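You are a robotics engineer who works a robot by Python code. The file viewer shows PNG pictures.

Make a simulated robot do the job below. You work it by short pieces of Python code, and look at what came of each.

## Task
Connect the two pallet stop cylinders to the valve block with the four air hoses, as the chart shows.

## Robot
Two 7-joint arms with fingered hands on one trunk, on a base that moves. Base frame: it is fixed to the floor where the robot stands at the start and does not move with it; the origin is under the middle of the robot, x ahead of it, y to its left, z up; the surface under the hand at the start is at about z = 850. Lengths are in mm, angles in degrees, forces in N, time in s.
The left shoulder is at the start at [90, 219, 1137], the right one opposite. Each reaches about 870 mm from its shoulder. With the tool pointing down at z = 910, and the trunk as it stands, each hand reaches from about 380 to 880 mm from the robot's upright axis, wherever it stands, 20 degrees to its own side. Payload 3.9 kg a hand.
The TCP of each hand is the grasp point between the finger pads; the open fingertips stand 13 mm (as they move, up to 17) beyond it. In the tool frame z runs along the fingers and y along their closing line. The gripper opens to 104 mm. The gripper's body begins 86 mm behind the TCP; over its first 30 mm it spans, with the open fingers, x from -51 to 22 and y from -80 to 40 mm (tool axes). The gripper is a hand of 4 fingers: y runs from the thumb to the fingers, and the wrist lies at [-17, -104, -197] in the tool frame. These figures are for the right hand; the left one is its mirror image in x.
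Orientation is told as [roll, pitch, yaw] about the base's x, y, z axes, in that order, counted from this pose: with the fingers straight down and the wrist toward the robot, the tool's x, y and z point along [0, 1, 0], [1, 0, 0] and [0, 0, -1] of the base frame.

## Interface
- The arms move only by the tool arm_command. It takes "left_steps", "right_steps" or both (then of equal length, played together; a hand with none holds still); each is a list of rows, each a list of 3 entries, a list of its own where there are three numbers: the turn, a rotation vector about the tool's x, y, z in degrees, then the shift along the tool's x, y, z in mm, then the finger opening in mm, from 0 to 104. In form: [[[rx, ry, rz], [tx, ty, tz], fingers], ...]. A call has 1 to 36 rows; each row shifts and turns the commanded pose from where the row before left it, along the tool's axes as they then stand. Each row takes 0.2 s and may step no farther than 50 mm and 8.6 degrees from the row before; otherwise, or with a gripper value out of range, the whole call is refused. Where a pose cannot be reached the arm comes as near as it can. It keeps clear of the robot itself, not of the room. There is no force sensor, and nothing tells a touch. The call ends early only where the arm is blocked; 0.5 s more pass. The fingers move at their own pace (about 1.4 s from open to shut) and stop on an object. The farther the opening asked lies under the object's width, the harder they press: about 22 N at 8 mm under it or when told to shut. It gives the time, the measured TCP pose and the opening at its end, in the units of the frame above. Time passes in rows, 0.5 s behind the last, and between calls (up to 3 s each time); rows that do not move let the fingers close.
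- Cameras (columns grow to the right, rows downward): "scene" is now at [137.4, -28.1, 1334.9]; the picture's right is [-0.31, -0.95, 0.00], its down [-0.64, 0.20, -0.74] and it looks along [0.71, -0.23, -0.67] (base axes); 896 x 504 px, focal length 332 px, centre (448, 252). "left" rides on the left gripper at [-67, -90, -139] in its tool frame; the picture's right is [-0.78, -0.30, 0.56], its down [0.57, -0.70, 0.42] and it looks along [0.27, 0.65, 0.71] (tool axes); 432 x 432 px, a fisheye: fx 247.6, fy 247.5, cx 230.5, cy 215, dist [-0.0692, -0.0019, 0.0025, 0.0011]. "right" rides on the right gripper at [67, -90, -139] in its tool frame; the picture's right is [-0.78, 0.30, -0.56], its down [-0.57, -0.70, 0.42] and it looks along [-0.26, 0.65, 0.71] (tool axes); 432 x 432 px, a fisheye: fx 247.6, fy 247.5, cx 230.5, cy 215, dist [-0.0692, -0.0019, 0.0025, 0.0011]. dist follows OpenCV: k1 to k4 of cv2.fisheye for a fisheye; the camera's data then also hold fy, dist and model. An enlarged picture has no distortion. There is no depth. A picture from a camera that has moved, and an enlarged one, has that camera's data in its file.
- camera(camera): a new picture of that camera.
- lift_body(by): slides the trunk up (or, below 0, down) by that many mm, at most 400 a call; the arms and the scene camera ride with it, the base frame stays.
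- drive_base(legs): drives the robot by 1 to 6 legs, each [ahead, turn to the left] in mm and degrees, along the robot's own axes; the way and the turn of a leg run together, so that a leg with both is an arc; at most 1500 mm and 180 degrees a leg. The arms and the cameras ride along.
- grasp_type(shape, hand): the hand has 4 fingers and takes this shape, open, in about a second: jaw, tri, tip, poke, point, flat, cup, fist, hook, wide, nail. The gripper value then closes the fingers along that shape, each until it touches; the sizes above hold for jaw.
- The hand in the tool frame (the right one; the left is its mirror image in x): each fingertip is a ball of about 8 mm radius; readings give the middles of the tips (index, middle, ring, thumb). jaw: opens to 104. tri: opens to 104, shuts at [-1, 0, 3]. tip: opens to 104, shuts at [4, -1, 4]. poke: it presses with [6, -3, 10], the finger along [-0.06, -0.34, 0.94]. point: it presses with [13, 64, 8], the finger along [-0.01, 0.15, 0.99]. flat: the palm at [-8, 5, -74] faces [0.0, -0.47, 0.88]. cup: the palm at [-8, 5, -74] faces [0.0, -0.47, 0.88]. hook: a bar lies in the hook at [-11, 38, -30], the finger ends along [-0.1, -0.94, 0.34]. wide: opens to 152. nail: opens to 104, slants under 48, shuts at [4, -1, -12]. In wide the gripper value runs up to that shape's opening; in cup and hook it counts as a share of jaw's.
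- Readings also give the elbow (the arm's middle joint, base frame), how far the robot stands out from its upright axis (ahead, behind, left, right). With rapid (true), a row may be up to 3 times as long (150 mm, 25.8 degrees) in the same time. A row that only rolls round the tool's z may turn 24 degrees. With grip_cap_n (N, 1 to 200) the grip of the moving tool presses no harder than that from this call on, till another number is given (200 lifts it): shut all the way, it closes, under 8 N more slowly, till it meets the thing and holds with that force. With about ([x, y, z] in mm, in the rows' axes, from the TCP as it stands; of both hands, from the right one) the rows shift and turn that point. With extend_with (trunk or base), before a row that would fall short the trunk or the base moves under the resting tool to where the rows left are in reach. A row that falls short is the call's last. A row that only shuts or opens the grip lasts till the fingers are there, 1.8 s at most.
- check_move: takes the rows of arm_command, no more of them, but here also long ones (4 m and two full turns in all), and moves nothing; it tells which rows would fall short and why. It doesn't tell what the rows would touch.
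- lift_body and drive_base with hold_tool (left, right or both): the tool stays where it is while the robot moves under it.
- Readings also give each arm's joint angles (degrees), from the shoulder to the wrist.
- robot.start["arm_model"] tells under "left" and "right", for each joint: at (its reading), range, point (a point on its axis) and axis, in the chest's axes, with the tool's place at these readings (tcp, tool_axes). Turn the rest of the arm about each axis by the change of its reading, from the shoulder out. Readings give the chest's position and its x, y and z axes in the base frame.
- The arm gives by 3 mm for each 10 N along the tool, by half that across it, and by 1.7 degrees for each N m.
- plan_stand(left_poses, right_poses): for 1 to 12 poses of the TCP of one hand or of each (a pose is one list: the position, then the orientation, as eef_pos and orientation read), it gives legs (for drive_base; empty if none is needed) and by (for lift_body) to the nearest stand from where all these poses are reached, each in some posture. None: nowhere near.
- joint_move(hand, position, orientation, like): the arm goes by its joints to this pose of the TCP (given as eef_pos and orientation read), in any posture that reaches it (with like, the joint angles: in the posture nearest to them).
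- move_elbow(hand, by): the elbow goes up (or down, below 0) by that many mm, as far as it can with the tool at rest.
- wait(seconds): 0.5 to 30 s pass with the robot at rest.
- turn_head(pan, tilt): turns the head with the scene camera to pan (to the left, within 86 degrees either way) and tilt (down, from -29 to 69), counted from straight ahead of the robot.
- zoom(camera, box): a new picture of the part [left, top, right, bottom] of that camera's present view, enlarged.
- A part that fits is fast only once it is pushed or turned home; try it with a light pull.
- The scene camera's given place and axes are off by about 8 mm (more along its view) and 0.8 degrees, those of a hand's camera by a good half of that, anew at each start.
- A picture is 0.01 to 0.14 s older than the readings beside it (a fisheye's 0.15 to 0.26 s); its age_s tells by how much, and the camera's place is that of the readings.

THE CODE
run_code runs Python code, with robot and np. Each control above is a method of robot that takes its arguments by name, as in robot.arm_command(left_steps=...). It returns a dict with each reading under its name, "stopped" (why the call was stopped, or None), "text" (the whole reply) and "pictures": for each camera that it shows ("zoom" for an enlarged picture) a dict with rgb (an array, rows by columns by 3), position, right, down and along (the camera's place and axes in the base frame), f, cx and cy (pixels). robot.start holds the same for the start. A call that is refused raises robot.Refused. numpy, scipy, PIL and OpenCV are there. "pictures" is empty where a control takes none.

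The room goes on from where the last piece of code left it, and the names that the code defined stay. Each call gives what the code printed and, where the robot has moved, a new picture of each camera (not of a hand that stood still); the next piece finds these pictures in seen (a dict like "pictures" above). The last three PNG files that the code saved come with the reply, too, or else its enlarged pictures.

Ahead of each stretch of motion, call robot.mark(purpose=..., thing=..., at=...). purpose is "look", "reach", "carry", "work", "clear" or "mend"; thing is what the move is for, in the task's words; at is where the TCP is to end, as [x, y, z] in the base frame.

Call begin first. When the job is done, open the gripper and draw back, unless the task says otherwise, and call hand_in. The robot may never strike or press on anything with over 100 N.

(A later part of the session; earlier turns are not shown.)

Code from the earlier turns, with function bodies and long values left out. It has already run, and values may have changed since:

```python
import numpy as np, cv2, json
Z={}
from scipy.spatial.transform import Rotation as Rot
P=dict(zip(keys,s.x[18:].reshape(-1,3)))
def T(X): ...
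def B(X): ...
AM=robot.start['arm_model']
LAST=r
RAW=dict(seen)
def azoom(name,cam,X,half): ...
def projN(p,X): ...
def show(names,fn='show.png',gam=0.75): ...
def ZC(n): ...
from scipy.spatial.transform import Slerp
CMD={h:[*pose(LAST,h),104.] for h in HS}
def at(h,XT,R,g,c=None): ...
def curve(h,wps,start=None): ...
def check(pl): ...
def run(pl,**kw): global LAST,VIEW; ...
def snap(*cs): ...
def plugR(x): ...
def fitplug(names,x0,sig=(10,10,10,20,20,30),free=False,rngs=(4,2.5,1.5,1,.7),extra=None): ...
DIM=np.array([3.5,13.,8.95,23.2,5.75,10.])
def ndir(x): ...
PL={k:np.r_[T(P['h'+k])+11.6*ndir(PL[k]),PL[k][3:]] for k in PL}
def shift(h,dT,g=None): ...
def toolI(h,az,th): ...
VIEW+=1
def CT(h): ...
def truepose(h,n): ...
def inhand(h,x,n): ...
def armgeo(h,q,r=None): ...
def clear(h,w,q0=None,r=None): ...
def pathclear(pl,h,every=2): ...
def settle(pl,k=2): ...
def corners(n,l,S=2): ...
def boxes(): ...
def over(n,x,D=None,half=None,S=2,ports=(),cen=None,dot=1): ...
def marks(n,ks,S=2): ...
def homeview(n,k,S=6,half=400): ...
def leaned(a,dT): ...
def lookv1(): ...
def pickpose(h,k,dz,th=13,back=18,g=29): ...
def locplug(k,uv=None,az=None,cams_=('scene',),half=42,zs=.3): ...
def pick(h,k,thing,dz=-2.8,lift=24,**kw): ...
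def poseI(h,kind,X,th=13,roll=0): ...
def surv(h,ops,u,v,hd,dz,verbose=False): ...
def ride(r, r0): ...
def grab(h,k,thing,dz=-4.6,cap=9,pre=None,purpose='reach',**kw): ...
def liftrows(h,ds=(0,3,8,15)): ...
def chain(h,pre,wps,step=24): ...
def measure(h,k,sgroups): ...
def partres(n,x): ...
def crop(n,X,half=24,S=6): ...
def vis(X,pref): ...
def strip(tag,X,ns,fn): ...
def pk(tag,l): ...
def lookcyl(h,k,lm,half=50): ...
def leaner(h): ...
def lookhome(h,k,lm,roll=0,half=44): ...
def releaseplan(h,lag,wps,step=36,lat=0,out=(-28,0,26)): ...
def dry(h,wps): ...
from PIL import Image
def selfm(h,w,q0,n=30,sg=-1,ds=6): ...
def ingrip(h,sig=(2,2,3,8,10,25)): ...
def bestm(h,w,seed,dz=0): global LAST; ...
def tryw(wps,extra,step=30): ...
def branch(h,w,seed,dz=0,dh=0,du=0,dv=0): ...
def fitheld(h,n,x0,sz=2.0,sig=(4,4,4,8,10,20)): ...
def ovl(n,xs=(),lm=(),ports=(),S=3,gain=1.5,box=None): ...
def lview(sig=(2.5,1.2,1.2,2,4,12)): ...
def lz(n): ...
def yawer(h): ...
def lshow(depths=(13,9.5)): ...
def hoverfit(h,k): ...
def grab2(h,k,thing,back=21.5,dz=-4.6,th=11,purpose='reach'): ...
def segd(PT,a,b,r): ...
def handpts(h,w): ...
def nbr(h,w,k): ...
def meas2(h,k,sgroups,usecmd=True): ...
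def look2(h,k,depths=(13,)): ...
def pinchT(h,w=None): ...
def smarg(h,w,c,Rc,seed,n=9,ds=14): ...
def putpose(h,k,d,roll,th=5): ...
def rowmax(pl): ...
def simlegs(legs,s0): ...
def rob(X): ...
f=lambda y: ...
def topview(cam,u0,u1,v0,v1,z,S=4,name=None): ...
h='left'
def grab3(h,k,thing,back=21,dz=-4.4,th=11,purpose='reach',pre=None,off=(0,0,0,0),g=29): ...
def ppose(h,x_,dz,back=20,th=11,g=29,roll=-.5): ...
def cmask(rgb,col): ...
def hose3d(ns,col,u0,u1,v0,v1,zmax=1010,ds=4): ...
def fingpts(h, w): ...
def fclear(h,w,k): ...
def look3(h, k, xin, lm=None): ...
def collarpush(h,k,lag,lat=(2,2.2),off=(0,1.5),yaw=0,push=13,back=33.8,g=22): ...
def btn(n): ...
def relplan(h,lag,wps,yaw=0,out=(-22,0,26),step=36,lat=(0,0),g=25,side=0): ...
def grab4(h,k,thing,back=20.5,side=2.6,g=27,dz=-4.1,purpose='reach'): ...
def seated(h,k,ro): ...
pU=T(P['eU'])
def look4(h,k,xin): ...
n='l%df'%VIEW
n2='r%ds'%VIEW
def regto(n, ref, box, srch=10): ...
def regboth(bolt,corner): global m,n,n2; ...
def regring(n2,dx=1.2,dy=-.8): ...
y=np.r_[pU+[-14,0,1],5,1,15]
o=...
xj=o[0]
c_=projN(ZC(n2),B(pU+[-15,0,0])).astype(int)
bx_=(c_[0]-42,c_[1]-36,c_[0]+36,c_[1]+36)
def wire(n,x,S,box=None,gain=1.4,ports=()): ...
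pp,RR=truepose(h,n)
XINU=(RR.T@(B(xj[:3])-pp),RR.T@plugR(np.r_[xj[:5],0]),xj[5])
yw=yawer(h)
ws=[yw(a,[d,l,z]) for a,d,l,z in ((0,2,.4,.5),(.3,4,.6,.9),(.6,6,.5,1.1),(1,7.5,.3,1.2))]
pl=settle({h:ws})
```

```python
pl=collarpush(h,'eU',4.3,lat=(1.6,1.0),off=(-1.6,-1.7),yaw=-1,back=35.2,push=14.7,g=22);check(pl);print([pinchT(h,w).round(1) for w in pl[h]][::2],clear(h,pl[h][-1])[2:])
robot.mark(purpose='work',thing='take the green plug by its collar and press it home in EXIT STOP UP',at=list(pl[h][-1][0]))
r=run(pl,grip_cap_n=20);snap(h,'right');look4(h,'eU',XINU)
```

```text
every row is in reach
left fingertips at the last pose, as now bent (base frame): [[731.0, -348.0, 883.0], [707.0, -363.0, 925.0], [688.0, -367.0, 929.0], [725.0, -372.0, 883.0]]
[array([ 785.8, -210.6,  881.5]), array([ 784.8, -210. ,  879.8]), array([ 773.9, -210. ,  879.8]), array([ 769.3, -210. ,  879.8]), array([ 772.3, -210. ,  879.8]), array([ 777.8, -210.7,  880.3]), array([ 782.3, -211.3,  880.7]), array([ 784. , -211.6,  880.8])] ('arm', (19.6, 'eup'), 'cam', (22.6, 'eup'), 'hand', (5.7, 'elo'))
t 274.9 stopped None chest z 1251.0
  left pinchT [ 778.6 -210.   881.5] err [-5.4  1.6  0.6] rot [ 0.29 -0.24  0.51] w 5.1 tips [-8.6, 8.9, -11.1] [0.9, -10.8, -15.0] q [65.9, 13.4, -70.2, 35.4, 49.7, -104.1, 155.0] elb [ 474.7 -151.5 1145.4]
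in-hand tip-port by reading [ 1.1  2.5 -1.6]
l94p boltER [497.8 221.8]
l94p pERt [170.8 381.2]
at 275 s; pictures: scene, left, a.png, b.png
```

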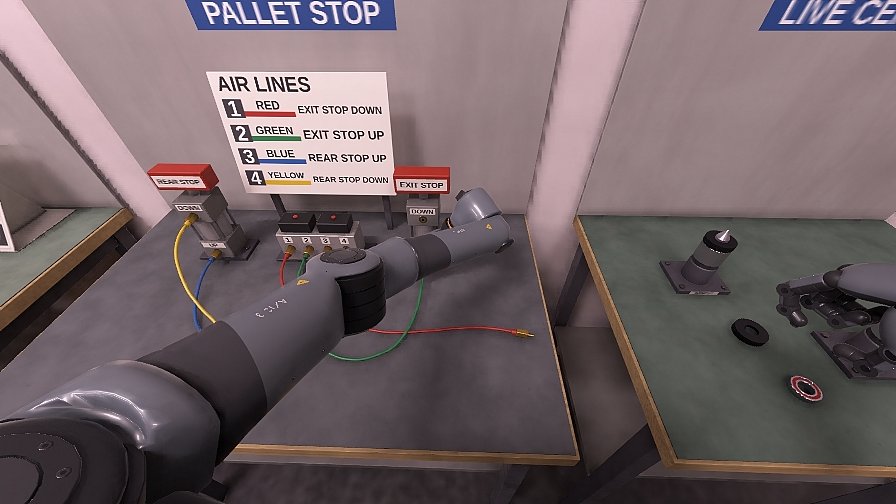

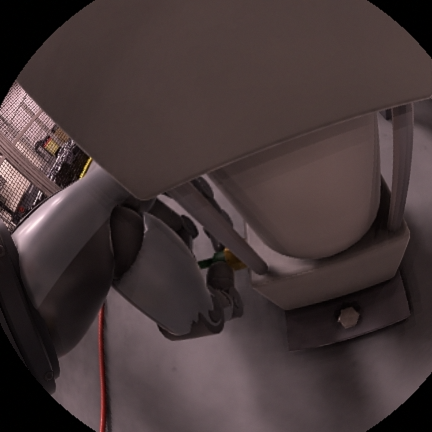

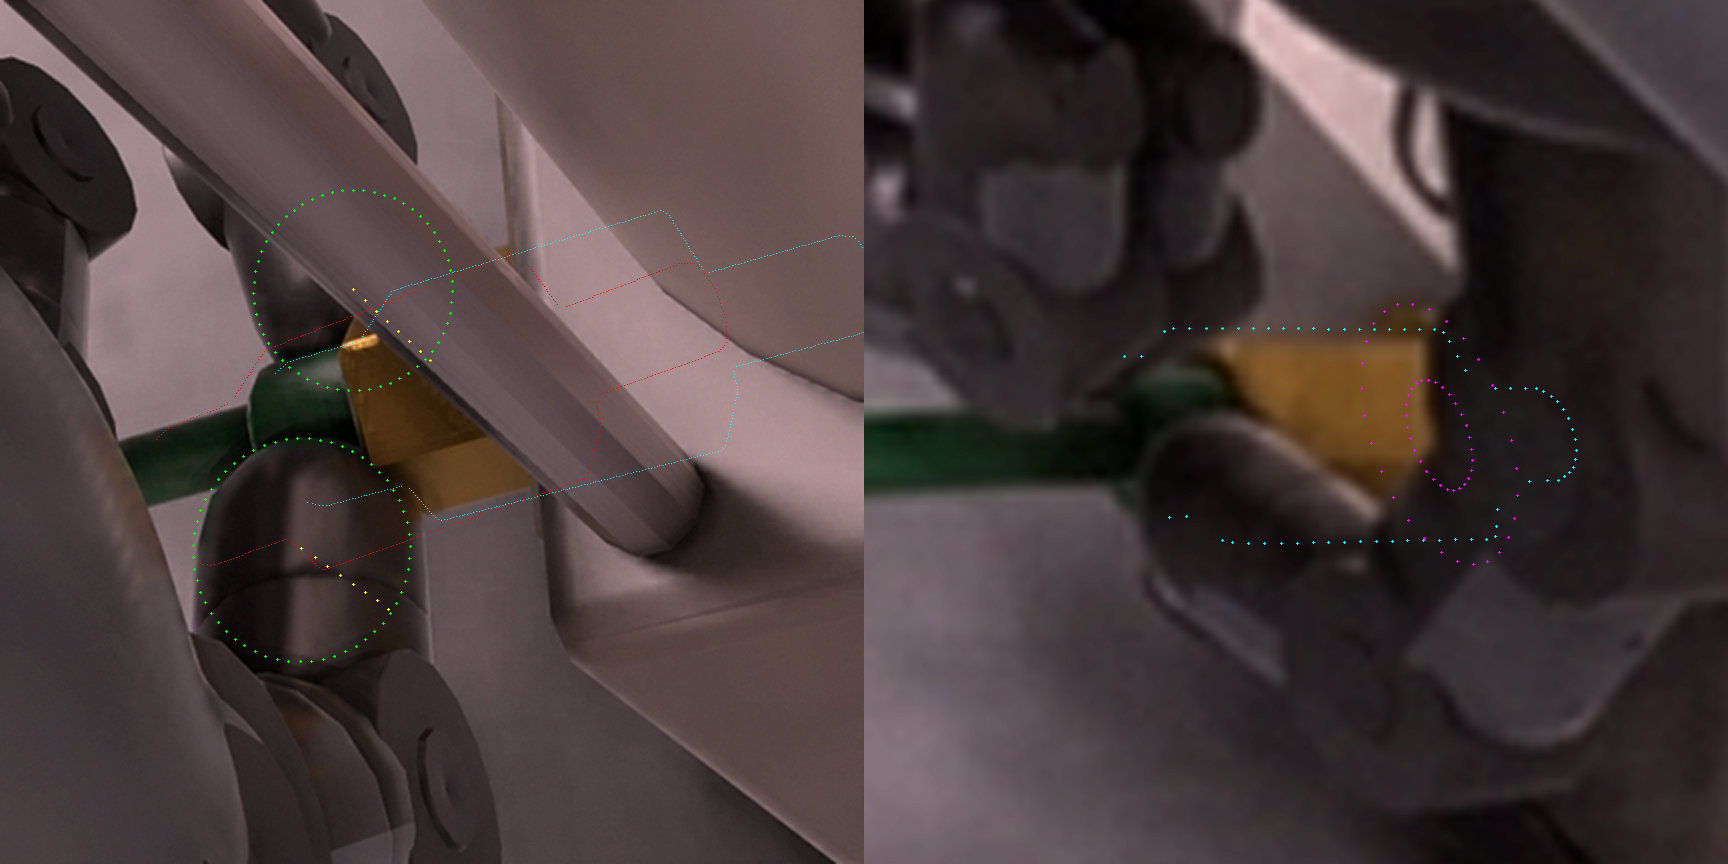

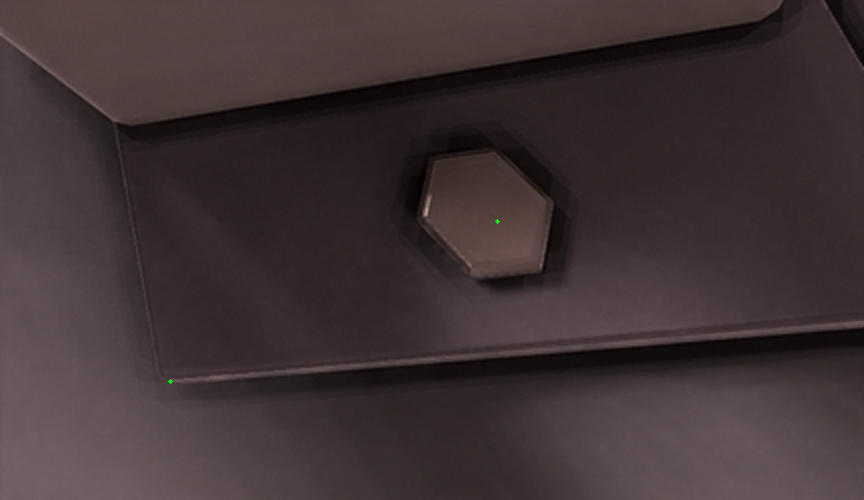

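```python
import inspect
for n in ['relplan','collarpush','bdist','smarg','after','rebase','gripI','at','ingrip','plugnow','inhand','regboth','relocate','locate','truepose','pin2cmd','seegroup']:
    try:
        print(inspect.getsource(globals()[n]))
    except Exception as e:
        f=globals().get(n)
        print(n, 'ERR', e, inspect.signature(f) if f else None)
print(pinchT('left'), CMD['left'][0], VIEW)
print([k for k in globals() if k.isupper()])
```

```text
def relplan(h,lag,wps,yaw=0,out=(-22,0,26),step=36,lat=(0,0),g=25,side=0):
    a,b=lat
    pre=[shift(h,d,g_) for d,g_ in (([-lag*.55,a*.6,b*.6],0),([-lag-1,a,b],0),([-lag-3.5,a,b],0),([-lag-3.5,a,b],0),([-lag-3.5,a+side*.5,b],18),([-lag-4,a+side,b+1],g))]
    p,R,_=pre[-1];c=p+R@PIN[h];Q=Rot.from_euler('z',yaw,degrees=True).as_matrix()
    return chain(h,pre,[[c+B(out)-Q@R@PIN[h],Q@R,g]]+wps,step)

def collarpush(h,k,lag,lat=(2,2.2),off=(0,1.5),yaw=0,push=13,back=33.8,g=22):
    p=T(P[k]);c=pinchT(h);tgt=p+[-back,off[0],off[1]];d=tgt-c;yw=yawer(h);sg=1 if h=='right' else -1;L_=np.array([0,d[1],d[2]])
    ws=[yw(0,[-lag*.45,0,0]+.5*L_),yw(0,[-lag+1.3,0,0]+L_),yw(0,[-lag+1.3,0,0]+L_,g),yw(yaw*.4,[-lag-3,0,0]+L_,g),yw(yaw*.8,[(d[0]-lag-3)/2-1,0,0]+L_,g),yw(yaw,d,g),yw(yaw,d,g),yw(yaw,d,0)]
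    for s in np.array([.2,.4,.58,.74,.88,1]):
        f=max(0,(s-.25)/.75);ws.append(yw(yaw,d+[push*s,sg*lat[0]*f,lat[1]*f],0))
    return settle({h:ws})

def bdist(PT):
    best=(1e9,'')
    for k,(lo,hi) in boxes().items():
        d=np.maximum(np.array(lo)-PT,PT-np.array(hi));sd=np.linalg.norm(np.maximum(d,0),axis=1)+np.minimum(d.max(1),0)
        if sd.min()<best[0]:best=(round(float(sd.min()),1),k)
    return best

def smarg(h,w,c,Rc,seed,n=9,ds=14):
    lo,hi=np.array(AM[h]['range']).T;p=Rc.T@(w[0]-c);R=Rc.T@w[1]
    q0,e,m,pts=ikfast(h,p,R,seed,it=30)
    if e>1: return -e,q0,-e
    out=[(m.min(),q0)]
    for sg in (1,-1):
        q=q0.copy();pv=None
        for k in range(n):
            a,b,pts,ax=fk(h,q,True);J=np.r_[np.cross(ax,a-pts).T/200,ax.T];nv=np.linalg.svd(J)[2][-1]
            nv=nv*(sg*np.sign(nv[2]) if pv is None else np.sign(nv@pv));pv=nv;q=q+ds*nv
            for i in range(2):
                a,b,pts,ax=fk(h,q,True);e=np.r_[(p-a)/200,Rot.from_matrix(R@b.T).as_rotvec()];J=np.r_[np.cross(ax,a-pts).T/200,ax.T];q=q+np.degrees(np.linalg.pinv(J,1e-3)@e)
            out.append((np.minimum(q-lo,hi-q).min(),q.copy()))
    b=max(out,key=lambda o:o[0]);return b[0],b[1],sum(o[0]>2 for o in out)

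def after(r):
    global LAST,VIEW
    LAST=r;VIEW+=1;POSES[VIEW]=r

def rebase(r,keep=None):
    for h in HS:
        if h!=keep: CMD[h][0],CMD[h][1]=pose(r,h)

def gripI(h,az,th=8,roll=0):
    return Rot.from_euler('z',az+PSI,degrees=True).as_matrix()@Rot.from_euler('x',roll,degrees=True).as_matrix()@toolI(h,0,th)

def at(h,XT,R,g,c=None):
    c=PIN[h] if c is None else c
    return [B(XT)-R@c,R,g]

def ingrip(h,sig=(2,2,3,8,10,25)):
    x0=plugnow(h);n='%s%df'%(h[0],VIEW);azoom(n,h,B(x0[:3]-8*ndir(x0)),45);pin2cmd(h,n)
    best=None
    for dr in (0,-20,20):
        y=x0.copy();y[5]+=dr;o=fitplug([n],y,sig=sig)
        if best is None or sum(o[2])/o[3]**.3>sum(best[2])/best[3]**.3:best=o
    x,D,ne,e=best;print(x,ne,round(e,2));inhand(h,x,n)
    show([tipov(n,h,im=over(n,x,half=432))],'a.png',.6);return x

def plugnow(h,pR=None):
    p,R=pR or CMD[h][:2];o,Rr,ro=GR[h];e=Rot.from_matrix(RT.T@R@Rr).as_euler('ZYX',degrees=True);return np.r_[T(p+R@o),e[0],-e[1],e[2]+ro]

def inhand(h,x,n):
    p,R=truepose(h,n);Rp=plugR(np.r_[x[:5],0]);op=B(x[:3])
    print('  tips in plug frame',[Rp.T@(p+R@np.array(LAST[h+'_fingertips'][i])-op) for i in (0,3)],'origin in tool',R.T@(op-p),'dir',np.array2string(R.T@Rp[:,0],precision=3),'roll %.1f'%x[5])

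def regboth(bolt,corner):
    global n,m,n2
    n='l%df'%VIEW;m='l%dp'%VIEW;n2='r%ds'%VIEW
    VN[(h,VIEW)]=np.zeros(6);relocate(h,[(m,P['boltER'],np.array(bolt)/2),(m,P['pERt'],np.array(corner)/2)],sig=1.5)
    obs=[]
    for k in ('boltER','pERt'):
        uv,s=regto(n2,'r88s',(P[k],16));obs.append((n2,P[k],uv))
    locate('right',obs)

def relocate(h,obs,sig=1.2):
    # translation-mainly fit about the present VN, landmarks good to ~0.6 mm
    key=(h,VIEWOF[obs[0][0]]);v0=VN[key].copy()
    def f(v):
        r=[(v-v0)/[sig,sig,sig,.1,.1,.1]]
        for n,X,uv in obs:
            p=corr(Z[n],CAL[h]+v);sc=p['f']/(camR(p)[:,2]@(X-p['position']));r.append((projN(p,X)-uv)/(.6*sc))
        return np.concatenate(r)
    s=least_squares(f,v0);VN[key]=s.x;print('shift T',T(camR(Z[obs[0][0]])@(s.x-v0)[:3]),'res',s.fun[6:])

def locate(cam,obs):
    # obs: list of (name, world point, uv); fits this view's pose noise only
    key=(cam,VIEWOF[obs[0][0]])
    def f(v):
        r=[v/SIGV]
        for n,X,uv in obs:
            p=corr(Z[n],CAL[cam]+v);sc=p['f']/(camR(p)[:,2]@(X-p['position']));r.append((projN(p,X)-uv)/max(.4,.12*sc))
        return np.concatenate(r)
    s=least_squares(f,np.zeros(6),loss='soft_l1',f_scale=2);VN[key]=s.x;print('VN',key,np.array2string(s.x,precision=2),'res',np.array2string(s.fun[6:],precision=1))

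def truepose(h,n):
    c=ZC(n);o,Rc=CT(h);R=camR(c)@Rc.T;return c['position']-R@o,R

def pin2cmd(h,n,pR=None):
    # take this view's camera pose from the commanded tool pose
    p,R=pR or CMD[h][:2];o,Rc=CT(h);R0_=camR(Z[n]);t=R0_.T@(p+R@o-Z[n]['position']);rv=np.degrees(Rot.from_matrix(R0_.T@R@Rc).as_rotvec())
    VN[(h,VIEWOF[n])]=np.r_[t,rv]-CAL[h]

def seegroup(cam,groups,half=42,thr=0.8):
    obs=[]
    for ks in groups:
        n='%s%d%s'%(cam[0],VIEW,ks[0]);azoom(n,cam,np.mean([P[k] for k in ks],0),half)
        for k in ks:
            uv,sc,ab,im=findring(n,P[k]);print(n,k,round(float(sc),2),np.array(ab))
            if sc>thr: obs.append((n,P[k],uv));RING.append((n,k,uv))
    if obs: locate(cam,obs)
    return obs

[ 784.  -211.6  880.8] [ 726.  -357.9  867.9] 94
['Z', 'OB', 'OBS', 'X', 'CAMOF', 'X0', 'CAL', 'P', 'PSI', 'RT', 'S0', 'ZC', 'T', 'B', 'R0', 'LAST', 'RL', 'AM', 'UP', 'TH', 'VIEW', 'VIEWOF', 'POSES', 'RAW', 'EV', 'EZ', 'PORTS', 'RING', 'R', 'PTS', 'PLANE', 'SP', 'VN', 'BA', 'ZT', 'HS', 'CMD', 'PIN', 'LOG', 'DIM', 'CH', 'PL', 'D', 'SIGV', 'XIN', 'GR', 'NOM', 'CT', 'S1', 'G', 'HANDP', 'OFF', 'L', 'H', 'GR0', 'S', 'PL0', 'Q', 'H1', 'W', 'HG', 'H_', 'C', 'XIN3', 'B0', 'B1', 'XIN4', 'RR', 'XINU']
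at 275 s; pictures: none, as the robot has not moved
```

```python
snap()
Image.fromarray(cv2.resize(RAW['scene']['rgb'],None,fx=1.6,fy=1.6,interpolation=cv2.INTER_CUBIC)).save('c.png')
Image.fromarray(np.hstack([cv2.resize(RAW[c]['rgb'],None,fx=1.8,fy=1.8,interpolation=cv2.INTER_CUBIC) for c in ('left','right')])).save('b.png')
azoom('sh','scene',P['eU']+B([-15,0,0]),42); Image.fromarray(homeview('sh','eU')).save('a.png')
```

```text
crop [2282 1162]
at 275 s; pictures: c.png, b.png, a.png
```

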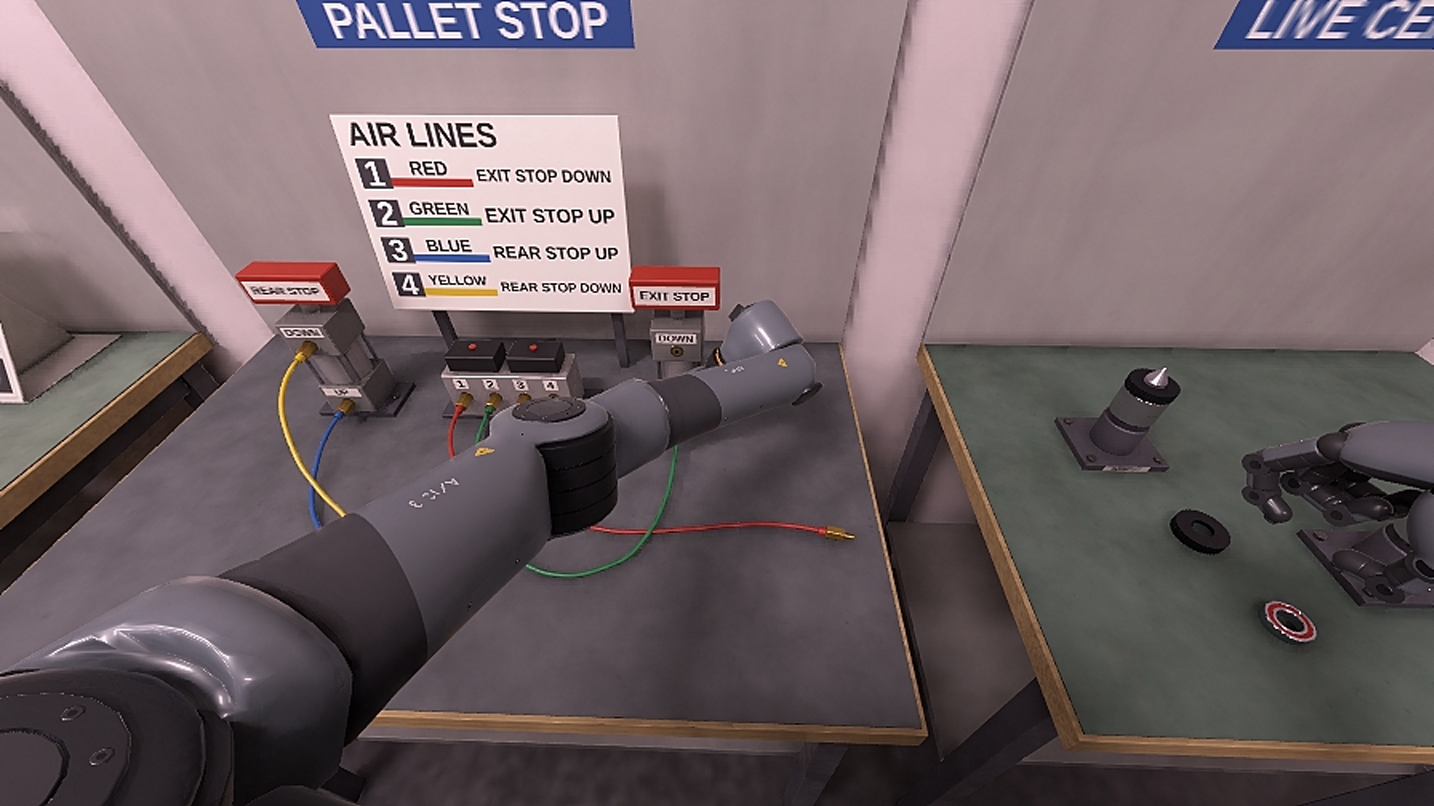

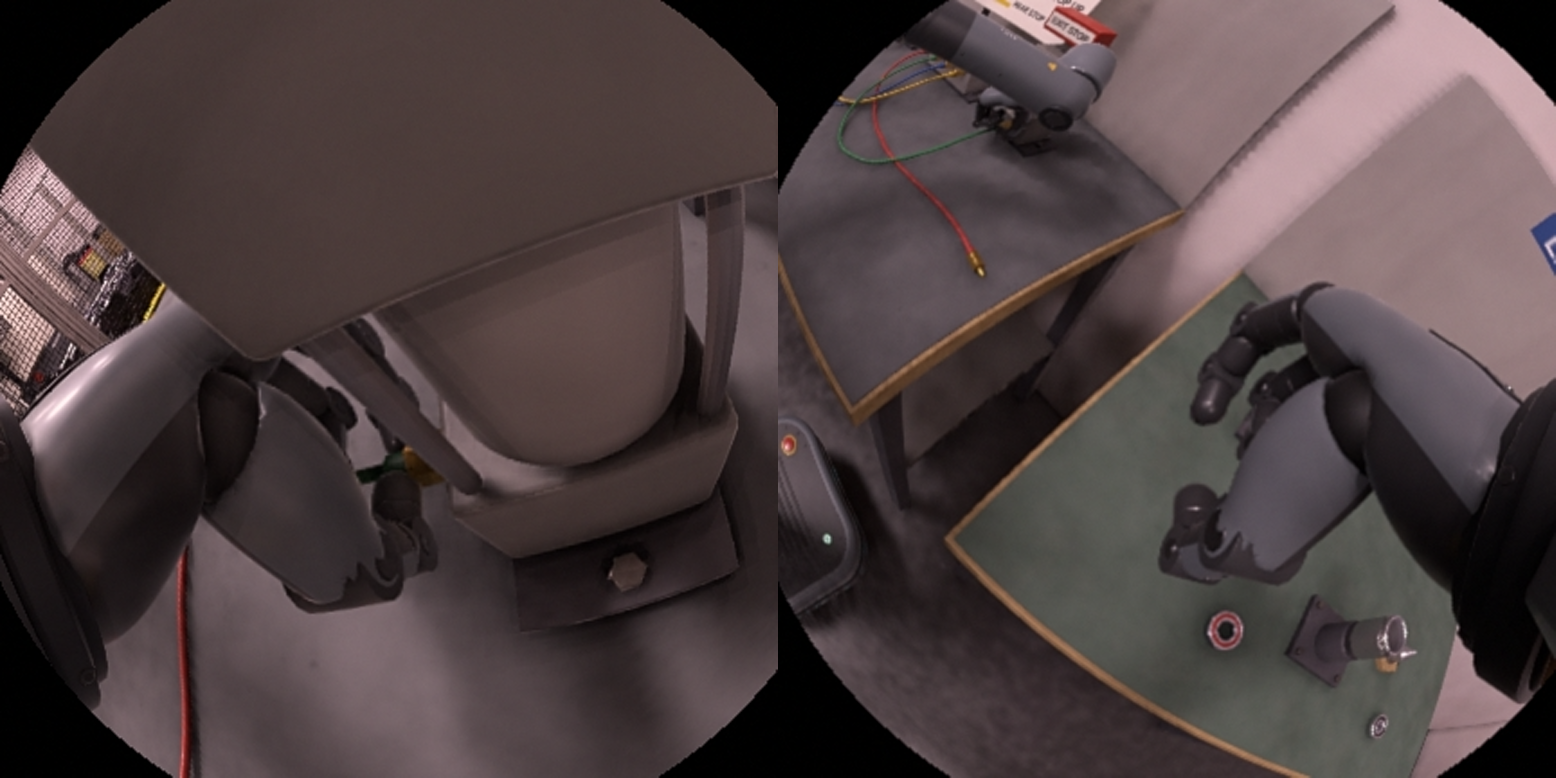

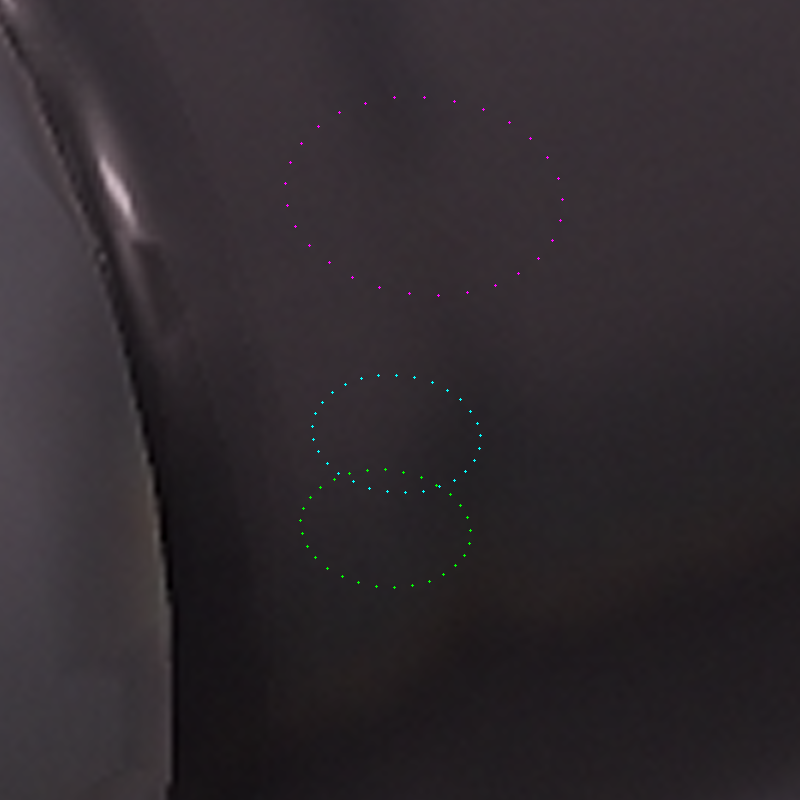

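```python
print(PL['redR'])
ims=locplug('redR',uv=(524,333),az=-100)
show(ims,'a.png',1.0)
print(boxes())
print(LAST['left_joint angles'],AM['left']['range'])
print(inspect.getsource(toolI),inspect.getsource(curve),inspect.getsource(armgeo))
```

```text
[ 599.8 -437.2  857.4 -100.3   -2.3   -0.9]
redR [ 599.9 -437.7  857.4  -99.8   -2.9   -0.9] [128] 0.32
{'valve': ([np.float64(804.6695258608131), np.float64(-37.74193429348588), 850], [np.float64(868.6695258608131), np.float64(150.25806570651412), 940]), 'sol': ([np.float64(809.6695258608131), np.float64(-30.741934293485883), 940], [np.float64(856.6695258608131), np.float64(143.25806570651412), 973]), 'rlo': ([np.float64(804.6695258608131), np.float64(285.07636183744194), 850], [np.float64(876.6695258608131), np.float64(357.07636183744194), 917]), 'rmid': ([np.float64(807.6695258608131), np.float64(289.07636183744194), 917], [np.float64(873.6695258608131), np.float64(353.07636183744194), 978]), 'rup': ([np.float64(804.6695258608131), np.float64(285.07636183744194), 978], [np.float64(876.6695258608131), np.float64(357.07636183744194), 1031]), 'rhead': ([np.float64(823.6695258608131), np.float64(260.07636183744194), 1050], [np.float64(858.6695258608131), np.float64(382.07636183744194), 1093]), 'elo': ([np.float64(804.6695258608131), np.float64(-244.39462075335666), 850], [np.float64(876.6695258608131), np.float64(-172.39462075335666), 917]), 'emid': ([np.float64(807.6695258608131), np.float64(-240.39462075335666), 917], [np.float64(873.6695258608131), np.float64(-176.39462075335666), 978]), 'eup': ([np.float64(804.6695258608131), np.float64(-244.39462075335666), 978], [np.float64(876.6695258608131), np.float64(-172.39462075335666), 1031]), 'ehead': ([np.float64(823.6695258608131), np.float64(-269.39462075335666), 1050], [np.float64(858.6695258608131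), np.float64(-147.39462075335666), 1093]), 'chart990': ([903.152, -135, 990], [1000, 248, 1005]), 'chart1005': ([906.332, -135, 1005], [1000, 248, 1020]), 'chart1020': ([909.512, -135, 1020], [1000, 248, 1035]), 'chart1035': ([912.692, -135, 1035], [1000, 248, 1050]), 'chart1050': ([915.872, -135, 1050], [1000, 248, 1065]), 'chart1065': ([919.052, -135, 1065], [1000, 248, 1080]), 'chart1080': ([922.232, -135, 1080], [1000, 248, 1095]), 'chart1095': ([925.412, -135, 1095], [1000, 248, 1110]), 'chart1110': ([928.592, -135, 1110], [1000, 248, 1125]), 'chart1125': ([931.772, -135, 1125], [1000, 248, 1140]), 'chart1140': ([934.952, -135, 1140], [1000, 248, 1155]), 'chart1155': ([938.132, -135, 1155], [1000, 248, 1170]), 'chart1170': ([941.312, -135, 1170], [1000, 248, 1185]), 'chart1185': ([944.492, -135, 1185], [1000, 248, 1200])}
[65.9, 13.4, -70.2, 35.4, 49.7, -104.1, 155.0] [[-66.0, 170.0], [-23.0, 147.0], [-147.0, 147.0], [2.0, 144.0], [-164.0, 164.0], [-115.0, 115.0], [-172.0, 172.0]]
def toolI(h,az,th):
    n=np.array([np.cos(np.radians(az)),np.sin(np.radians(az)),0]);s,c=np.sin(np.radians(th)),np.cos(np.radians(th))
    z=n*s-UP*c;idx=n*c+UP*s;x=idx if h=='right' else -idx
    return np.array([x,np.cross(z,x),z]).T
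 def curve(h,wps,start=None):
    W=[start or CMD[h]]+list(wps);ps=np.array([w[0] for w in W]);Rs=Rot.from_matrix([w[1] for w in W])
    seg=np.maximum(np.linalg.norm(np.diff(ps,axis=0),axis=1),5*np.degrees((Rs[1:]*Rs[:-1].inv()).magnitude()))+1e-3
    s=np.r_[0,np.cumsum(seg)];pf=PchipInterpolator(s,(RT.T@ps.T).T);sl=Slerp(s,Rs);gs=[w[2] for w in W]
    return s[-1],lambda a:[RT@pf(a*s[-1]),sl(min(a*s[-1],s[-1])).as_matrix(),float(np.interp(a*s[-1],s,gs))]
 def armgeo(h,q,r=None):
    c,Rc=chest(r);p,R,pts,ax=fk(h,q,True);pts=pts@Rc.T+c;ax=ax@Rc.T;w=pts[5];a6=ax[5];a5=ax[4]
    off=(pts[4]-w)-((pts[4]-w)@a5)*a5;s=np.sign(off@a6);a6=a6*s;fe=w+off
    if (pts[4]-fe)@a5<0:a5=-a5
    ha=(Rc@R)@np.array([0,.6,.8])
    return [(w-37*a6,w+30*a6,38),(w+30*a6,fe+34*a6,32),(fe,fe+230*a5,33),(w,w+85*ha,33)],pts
at 275 s; pictures: a.png
```

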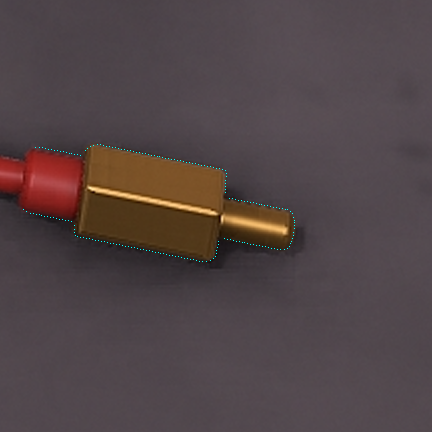

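```python
h='left'
print('cam T',T(CMD[h][0]+CMD[h][1]@CT(h)[0]))
hov=ppose(h,PL['redR']+[0,0,0,0,0,0],24,20,g=27,roll=1)
print(pinchT(h,hov))
c0=pinchT(h)
def yawed(a,XT,g=27,w=None):
    w=w or CMD[h];R=Rot.from_euler('z',a,degrees=True).as_matrix()@w[1];return at(h,XT,R,g)
print('rel rot',np.degrees(Rot.from_matrix(hov[1]@CMD[h][1].T).as_rotvec()))
for yaw,out,mid in ((-8,(-22,-2,12),(-35,[700,-285,925])),(-6,(-22,-2,18),(-35,[700,-285,930]))):
    m=Slerp([0,1],Rot.from_matrix([CMD[h][1],hov[1]]))(.42).as_matrix()
    pl=relplan(h,5.5,[at(h,mid[1],m,27),hov],yaw=yaw,out=out,lat=(1.6,-1),g=24,side=-2,step=34)
    rowmax(pl);pathclear(pl,h,1);check(pl)
    q=LAST[h+'_joint angles']
    for w in pl[h][5:]:
        o=clear(h,w,q);q=o[0];print(pinchT(h,w),q.round(0),o[1:])
```

```text
cam T [ 848.6 -282.1 1003.3]
[ 603.3 -418.   881.7]
rel rot [  -5.3   -0.6 -101.2]
left 28 max turn 6.6 shift 19.8
clear {'arm': (21.0, 'eup'), 'cam': (21.0, 'eup'), 'hand': (8.6, 'elo')} ik err 0 end q [ 23.  14. -53.  99.  -6. -82.  81.]
every row is in reach
left fingertips at the last pose, as now bent (base frame): [[520.0, -532.0, 882.0], [512.0, -504.0, 923.0], [512.0, -484.0, 926.0], [502.0, -521.0, 884.0]]
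[ 774.5 -212.   880.8] [  62.    8.  -52.   31.   29. -106.  149.] (np.float64(0.0), 'arm', (26.9, 'eup'), 'cam', (23.0, 'eup'), 'hand', (15.1, 'elo'))
[ 773.  -212.   881.6] [  59.    1.  -26.   26.    1. -105.  142.] (np.float64(0.0), 'arm', (28.6, 'eup'), 'cam', (23.6, 'eup'), 'hand', (16.7, 'elo'))
[ 768.5 -212.2  884.1] [  57.   -6.   -0.   27.  -28. -103.  135.] (np.float64(0.0), 'arm', (33.8, 'eup'), 'cam', (24.1, 'ehead'), 'hand', (22.0, 'elo'))
[ 761.2 -212.8  888. ] [  54.  -11.   14.   33.  -46. -102.  128.] (np.float64(0.0), 'arm', (42.6, 'eup'), 'cam', (24.3, 'ehead'), 'hand', (31.0, 'elo'))
[ 752.6 -214.   892.8] [  49.  -13.   12.   42.  -49. -103.  123.] (np.float64(0.0), 'arm', (53.6, 'eup'), 'cam', (27.2, 'ehead'), 'hand', (40.7, 'eup'))
[ 743.9 -217.3  898.4] [  44.  -13.    6.   50.  -47. -104.  118.] (np.float64(0.0), 'arm', (66.6, 'eup'), 'cam', (36.2, 'ehead'), 'hand', (49.1, 'elo'))
[ 734.7 -225.6  905.4] [  39.  -13.    1.   58.  -46. -105.  112.] (np.float64(0.0), 'arm', (82.5, 'eup'), 'cam', (52.0, 'ehead'), 'hand', (54.9, 'elo'))
[ 725.4 -239.5  913.1] [  35.  -13.   -5.   64.  -44. -105.  107.] (np.float64(0.0), 'arm', (100.2, 'eup'), 'cam', (74.8, 'ehead'), 'hand', (60.6, 'elo'))
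[ 716.5 -256.2  919.6] [  32.  -12.  -10.   69.  -42. -104.  103.] (np.float64(0.0), 'arm', (118.9, 'eup'), 'cam', (101.3, 'ehead'), 'hand', (66.2, 'elo'))
[ 707.5 -273.2  923.9] [  29.  -11.  -14.   74.  -40. -104.   99.] (np.float64(0.0), 'arm', (137.2, 'eup'), 'cam', (127.8, 'ehead'), 'hand', (71.2, 'emid'))
[ 697.6 -288.3  925. ] [  27.  -10.  -19.   78.  -37. -103.   96.] (np.float64(0.0), 'arm', (153.8, 'eup'), 'cam', (153.2, 'ehead'), 'hand', (77.9, 'emid'))
[ 687.2 -302.5  924.5] [  24.   -8.  -23.   82.  -35. -101.   92.] (np.float64(0.0), 'arm', (169.4, 'eup'), 'cam', (177.8, 'ehead'), 'hand', (88.7, 'eup'))
[ 676.6 -316.9  923.2] [  22.   -6.  -27.   86.  -32. -100.   89.] (np.float64(0.0), 'arm', (184.2, 'eup'), 'cam', (201.3, 'ehead'), 'hand', (102.6, 'eup'))
[ 666.  -331.5  920.9] [ 21.  -4. -31.  89. -29. -98.  87.] (np.float64(0.0), 'arm', (197.4, 'eup'), 'cam', (224.3, 'ehead'), 'hand', (119.2, 'eup'))
[ 655.2 -346.2  917.5] [ 20.  -2. -34.  92. -26. -96.  84.] (np.float64(0.0), 'arm', (210.0, 'eup'), 'cam', (246.5, 'ehead'), 'hand', (136.6, 'elo'))
[ 644.4 -361.2  912.8] [ 19.   1. -38.  94. -22. -94.  82.] (np.float64(0.0), 'arm', (221.6, 'eup'), 'cam', (267.5, 'ehead'), 'hand', (151.8, 'elo'))
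[ 633.7 -375.8  906.8] [ 19.   4. -41.  96. -18. -91.  81.] (np.float64(0.0), 'arm', (232.2, 'eup'), 'cam', (287.3, 'ehead'), 'hand', (163.3, 'elo'))
[ 624.5 -388.6  900.5] [ 19.   7. -44.  97. -15. -89.  80.] (np.float64(0.0), 'arm', (241.2, 'eup'), 'cam', (302.8, 'eup'), 'hand', (173.4, 'elo'))
[ 616.9 -399.1  894.5] [ 20.   9. -47.  98. -12. -87.  80.] (np.float64(0.0), 'arm', (248.0, 'eup'), 'cam', (315.1, 'eup'), 'hand', (182.7, 'elo'))
[ 611.  -407.3  889.2] [ 21.  11. -49.  99. -10. -85.  80.] (np.float64(0.0), 'arm', (253.1, 'eup'), 'cam', (324.3, 'eup'), 'hand', (190.6, 'elo'))
[ 606.7 -413.3  885.2] [ 22.  12. -51.  99.  -8. -83.  80.] (np.float64(0.0), 'arm', (256.8, 'eup'), 'cam', (330.7, 'eup'), 'hand', (196.6, 'elo'))
[ 604.2 -416.8  882.6] [ 22.  13. -52.  99.  -7. -82.  80.] (np.float64(0.0), 'arm', (259.0, 'eup'), 'cam', (334.4, 'eup'), 'hand', (200.3, 'elo'))
[ 603.3 -418.   881.7] [ 23.  14. -53.  99.  -6. -82.  81.] (np.float64(0.0), 'arm', (259.7, 'eup'), 'cam', (335.7, 'eup'), 'hand', (201.5, 'elo'))
left 28 max turn 6.6 shift 19.4
clear {'arm': (21.0, 'eup'), 'cam': (19.8, 'ehead'), 'hand': (8.6, 'elo')} ik err 0 end q [ 23.  14. -53.  99.  -6. -82.  81.]
every row is in reach
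left fingertips at the last pose, as now bent (base frame): [[520.0, -532.0, 882.0], [512.0, -504.0, 923.0], [513.0, -484.0, 926.0], [502.0, -520.0, 884.0]]
[ 774.5 -212.   880.8] [  62.    8.  -52.   31.   29. -106.  149.] (np.float64(0.0), 'arm', (26.9, 'eup'), 'cam', (23.0, 'eup'), 'hand', (15.1, 'elo'))
[ 772.5 -212.1  882.5] [  59.    0.  -25.   26.   -1. -105.  142.] (np.float64(0.0), 'arm', (29.0, 'eup'), 'cam', (23.6, 'ehead'), 'hand', (17.2, 'elo'))
[ 766.3 -212.4  887.7] [  57.   -7.    4.   28.  -34. -104.  134.] (np.float64(0.0), 'arm', (35.8, 'eup'), 'cam', (22.1, 'ehead'), 'hand', (24.1, 'elo'))
[ 756.8 -213.3  895.6] [  53.  -13.   16.   37.  -50. -103.  126.] (np.float64(0.0), 'arm', (46.6, 'eup'), 'cam', (19.8, 'ehead'), 'hand', (33.7, 'eup'))
[ 748.2 -215.2  901.8] [  48.  -14.   12.   45.  -50. -104.  121.] (np.float64(0.0), 'arm', (58.0, 'eup'), 'cam', (24.5, 'ehead'), 'hand', (43.7, 'eup'))
[ 739.6 -219.9  908.1] [  43.  -14.    7.   53.  -48. -105.  116.] (np.float64(0.0), 'arm', (71.6, 'eup'), 'cam', (36.5, 'ehead'), 'hand', (53.4, 'elo'))
[ 731.  -228.8  914.9] [  39.  -14.    1.   59.  -47. -106.  111.] (np.float64(0.0), 'arm', (87.3, 'eup'), 'cam', (54.0, 'ehead'), 'hand', (58.8, 'elo'))
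[ 722.7 -242.2  921.5] [  35.  -14.   -4.   65.  -45. -106.  106.] (np.float64(0.0), 'arm', (104.5, 'eup'), 'cam', (77.9, 'ehead'), 'hand', (63.9, 'elo'))
[ 715.  -257.9  926.4] [  32.  -13.   -9.   70.  -43. -105.  102.] (np.float64(0.0), 'arm', (121.8, 'eup'), 'cam', (103.5, 'ehead'), 'hand', (68.1, 'eup'))
[ 707.1 -273.8  929.3] [  30.  -12.  -14.   74.  -40. -104.   98.] (np.float64(0.0), 'arm', (138.7, 'eup'), 'cam', (128.5, 'ehead'), 'hand', (71.3, 'eup'))
[ 697.7 -288.2  930. ] [  27.  -10.  -18.   79.  -38. -103.   95.] (np.float64(0.0), 'arm', (154.6, 'eup'), 'cam', (153.0, 'ehead'), 'hand', (77.2, 'eup'))
[ 687.5 -302.   929.3] [  24.   -9.  -23.   83.  -35. -102.   92.] (np.float64(0.0), 'arm', (169.6, 'eup'), 'cam', (177.2, 'ehead'), 'hand', (87.1, 'eup'))
[ 677.1 -316.2  927.6] [  22.   -7.  -26.   86.  -32. -100.   89.] (np.float64(0.0), 'arm', (184.0, 'eup'), 'cam', (200.5, 'ehead'), 'hand', (100.7, 'eup'))
[ 666.6 -330.6  924.7] [ 21.  -4. -30.  89. -29. -98.  86.] (np.float64(0.0), 'arm', (196.9, 'eup'), 'cam', (223.2, 'ehead'), 'hand', (117.3, 'eup'))
[ 655.9 -345.3  920.6] [ 20.  -2. -34.  92. -26. -96.  84.] (np.float64(0.0), 'arm', (209.3, 'eup'), 'cam', (245.3, 'ehead'), 'hand', (136.2, 'eup'))
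[ 645.  -360.2  915.2] [ 19.   1. -37.  94. -22. -94.  82.] (np.float64(0.0), 'arm', (220.8, 'eup'), 'cam', (266.4, 'ehead'), 'hand', (150.8, 'elo'))
[ 634.3 -375.   908.5] [ 19.   4. -41.  96. -18. -92.  81.] (np.float64(0.0), 'arm', (231.3, 'eup'), 'cam', (286.3, 'ehead'), 'hand', (162.4, 'elo'))
[ 625.  -387.9  901.6] [ 19.   7. -44.  97. -15. -89.  80.] (np.float64(0.0), 'arm', (240.5, 'eup'), 'cam', (302.1, 'eup'), 'hand', (172.6, 'elo'))
[ 617.2 -398.6  895.2] [ 20.   9. -47.  98. -12. -87.  80.] (np.float64(0.0), 'arm', (247.5, 'eup'), 'cam', (314.6, 'eup'), 'hand', (182.2, 'elo'))
[ 611.2 -407.1  889.6] [ 21.  11. -49.  99. -10. -85.  80.] (np.float64(0.0), 'arm', (252.8, 'eup'), 'cam', (324.0, 'eup'), 'hand', (190.3, 'elo'))
[ 606.8 -413.1  885.3] [ 22.  12. -51.  99.  -8. -83.  80.] (np.float64(0.0), 'arm', (256.6, 'eup'), 'cam', (330.5, 'eup'), 'hand', (196.4, 'elo'))
[ 604.2 -416.8  882.6] [ 22.  13. -52.  99.  -7. -82.  80.] (np.float64(0.0), 'arm', (259.0, 'eup'), 'cam', (334.4, 'eup'), 'hand', (200.2, 'elo'))
[ 603.3 -418.   881.7] [ 23.  14. -53.  99.  -6. -82.  81.] (np.float64(0.0), 'arm', (259.7, 'eup'), 'cam', (335.7, 'eup'), 'hand', (201.5, 'elo'))
at 275 s; pictures: scene
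```

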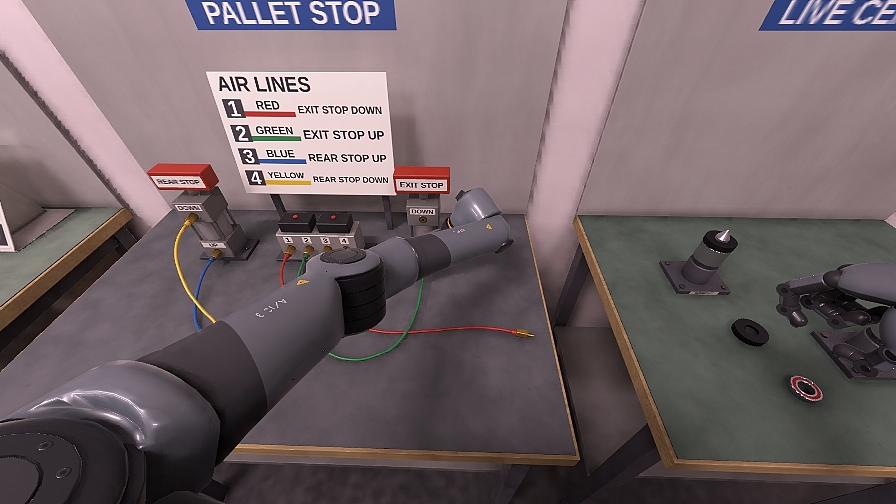

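```python
robot.mark(purpose='work',thing='green hose plug in exit stop UP port',at=list(shift(h,[1.5,0,0])[0]))
r=run({h:[shift(h,[1.5,0,0])]},grip_cap_n=20)
m=Slerp([0,1],Rot.from_matrix([CMD[h][1],hov[1]]))(.42).as_matrix()
hov=ppose(h,PL['redR']+[-1.5,0,0,0,0,0],24,20,g=27,roll=1)
pl=relplan(h,6.8,[at(h,[700,-285,927],m,27),hov],yaw=-8,out=(-22,-2,14),lat=(1.6,-1),g=24,side=-2,step=42)
rowmax(pl);pathclear(pl,h,1)
r=run({h:pl[h][:6]},grip_cap_n=7)
REST=pl[h][6:]
snap(h,'right');look4(h,'eU',XINU)
```

```text
t 275.4 stopped None chest z 1252.0
  left pinchT [ 778.8 -209.9  881.5] err [-6.6  1.8  0.6] rot [ 0.22 -0.36  0.61] w 5.1 tips [-8.6, 8.9, -11.1] [0.9, -10.8, -15.0] q [66.0, 13.1, -70.4, 34.7, 49.8, -103.8, 154.7] elb [ 475.2 -154.3 1144.2]
left 24 max turn 8.0 shift 24.2
clear {'arm': (20.4, 'eup'), 'cam': (21.0, 'eup'), 'hand': (7.9, 'elo')} ik err 0 end q [ 22.  14. -53.  99.  -6. -82.  80.]
t 277.0 stopped None chest z 1251.1
  left pinchT [ 775.3 -213.   882.2] err [ 0.6 -0.9  1.3] rot [ 0.39 -0.21 -0.19] w 25.5 tips [-8.8, 20.0, -11.8] [-0.4, -22.5, -12.0] q [64.5, 15.9, -68.9, 41.3, 48.5, -105.9, 156.4] elb [ 478.2 -138.9 1140.2]
in-hand tip-port by reading [-0.6 -1.9 -1.4]
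l96p boltER [497.3 222.8]
l96p pERt [159.8 398.3]
at 277 s; pictures: scene, left, a.png, b.png
```

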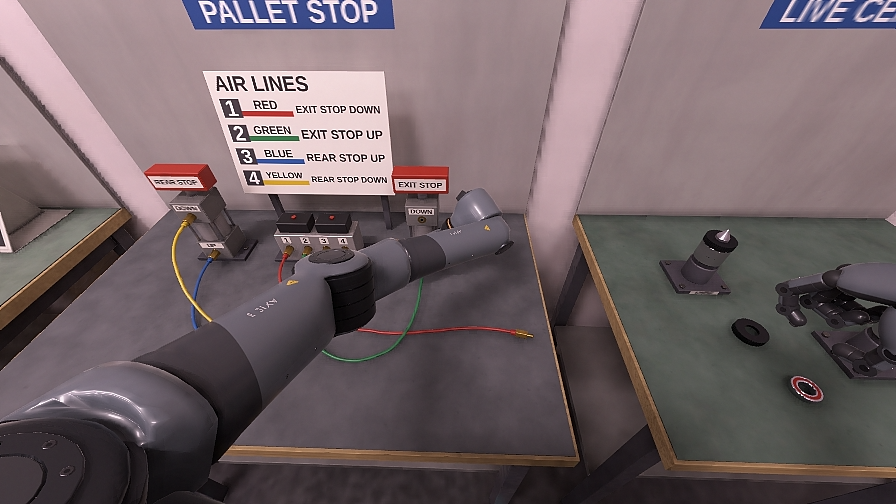

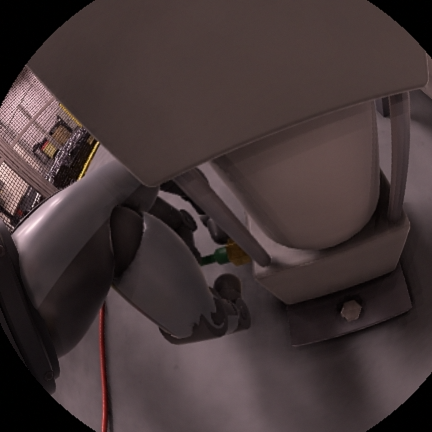

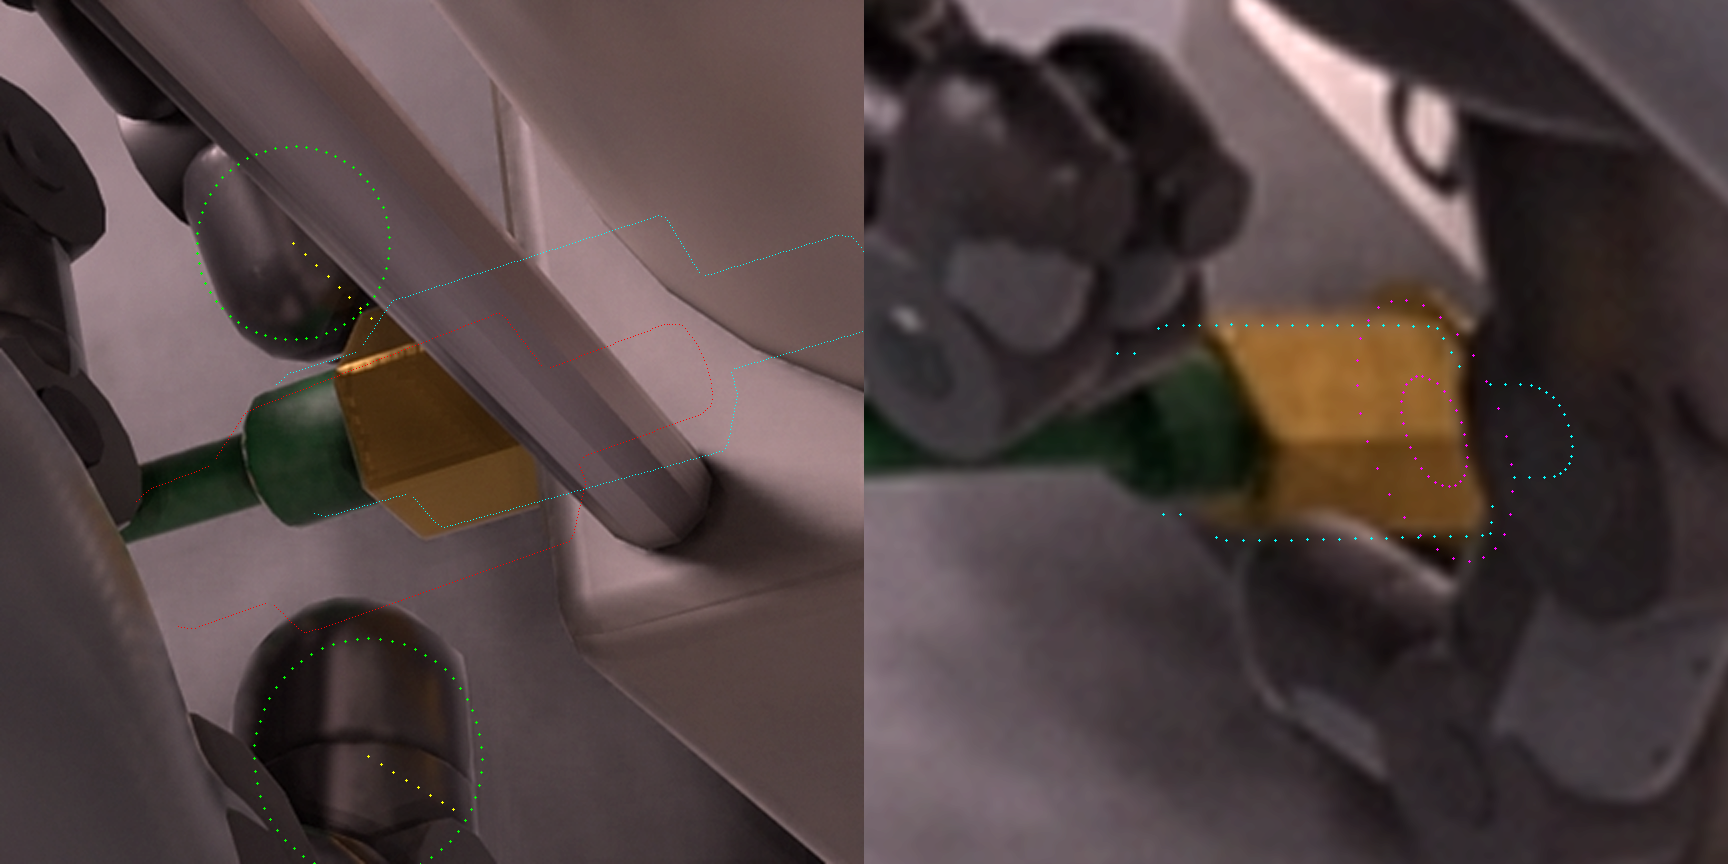

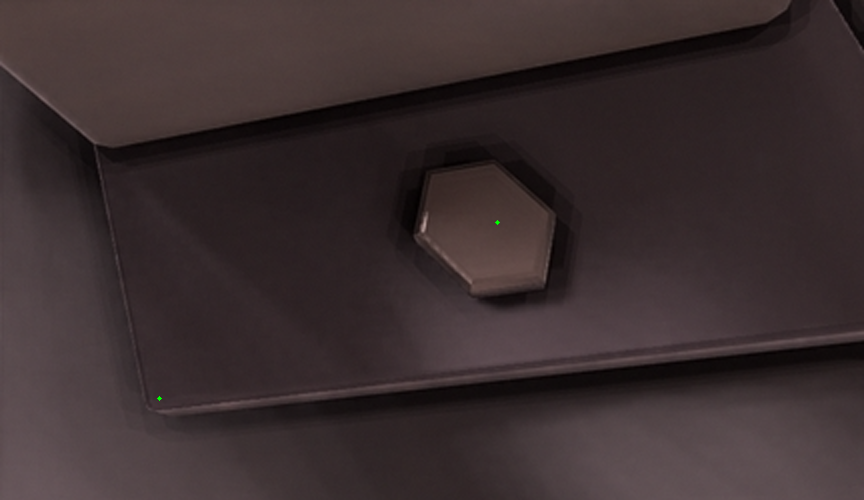

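```python
robot.mark(purpose='reach',thing='red hose, free plug',at=list(hov[0]))
pl={h:REST};rowmax(pl)
r=run(settle(pl,1))
snap()
x,im=hoverfit(h,'redR')
azoom('sh','scene',P['eU']+B([-15,0,0]),42)
show([im,homeview('sh','eU')],'a.png',.9)
```

```text
left 18 max turn 8.0 shift 24.2
t 280.9 stopped None chest z 1251.4
  left pinchT [ 603.1 -417.5  881.2] err [ 1.3  0.5 -0.4] rot [ 0.11 -0.09  0.3 ] w 25.7 tips [-8.8, 20.0, -11.8] [0.2, -22.5, -13.4] q [58.3, 36.0, -88.6, 106.3, 20.6, -75.7, 117.9] elb [ 478.2  -30.7 1136.8]
[ 599.9 -437.7  857.4  -99.8   -2.9   -0.9] [ 597.  -440.2  857.4 -102.     0.4   -2.6] [233] 0.45
crop [2272 1147]
at 281 s; pictures: scene, left, a.png
```

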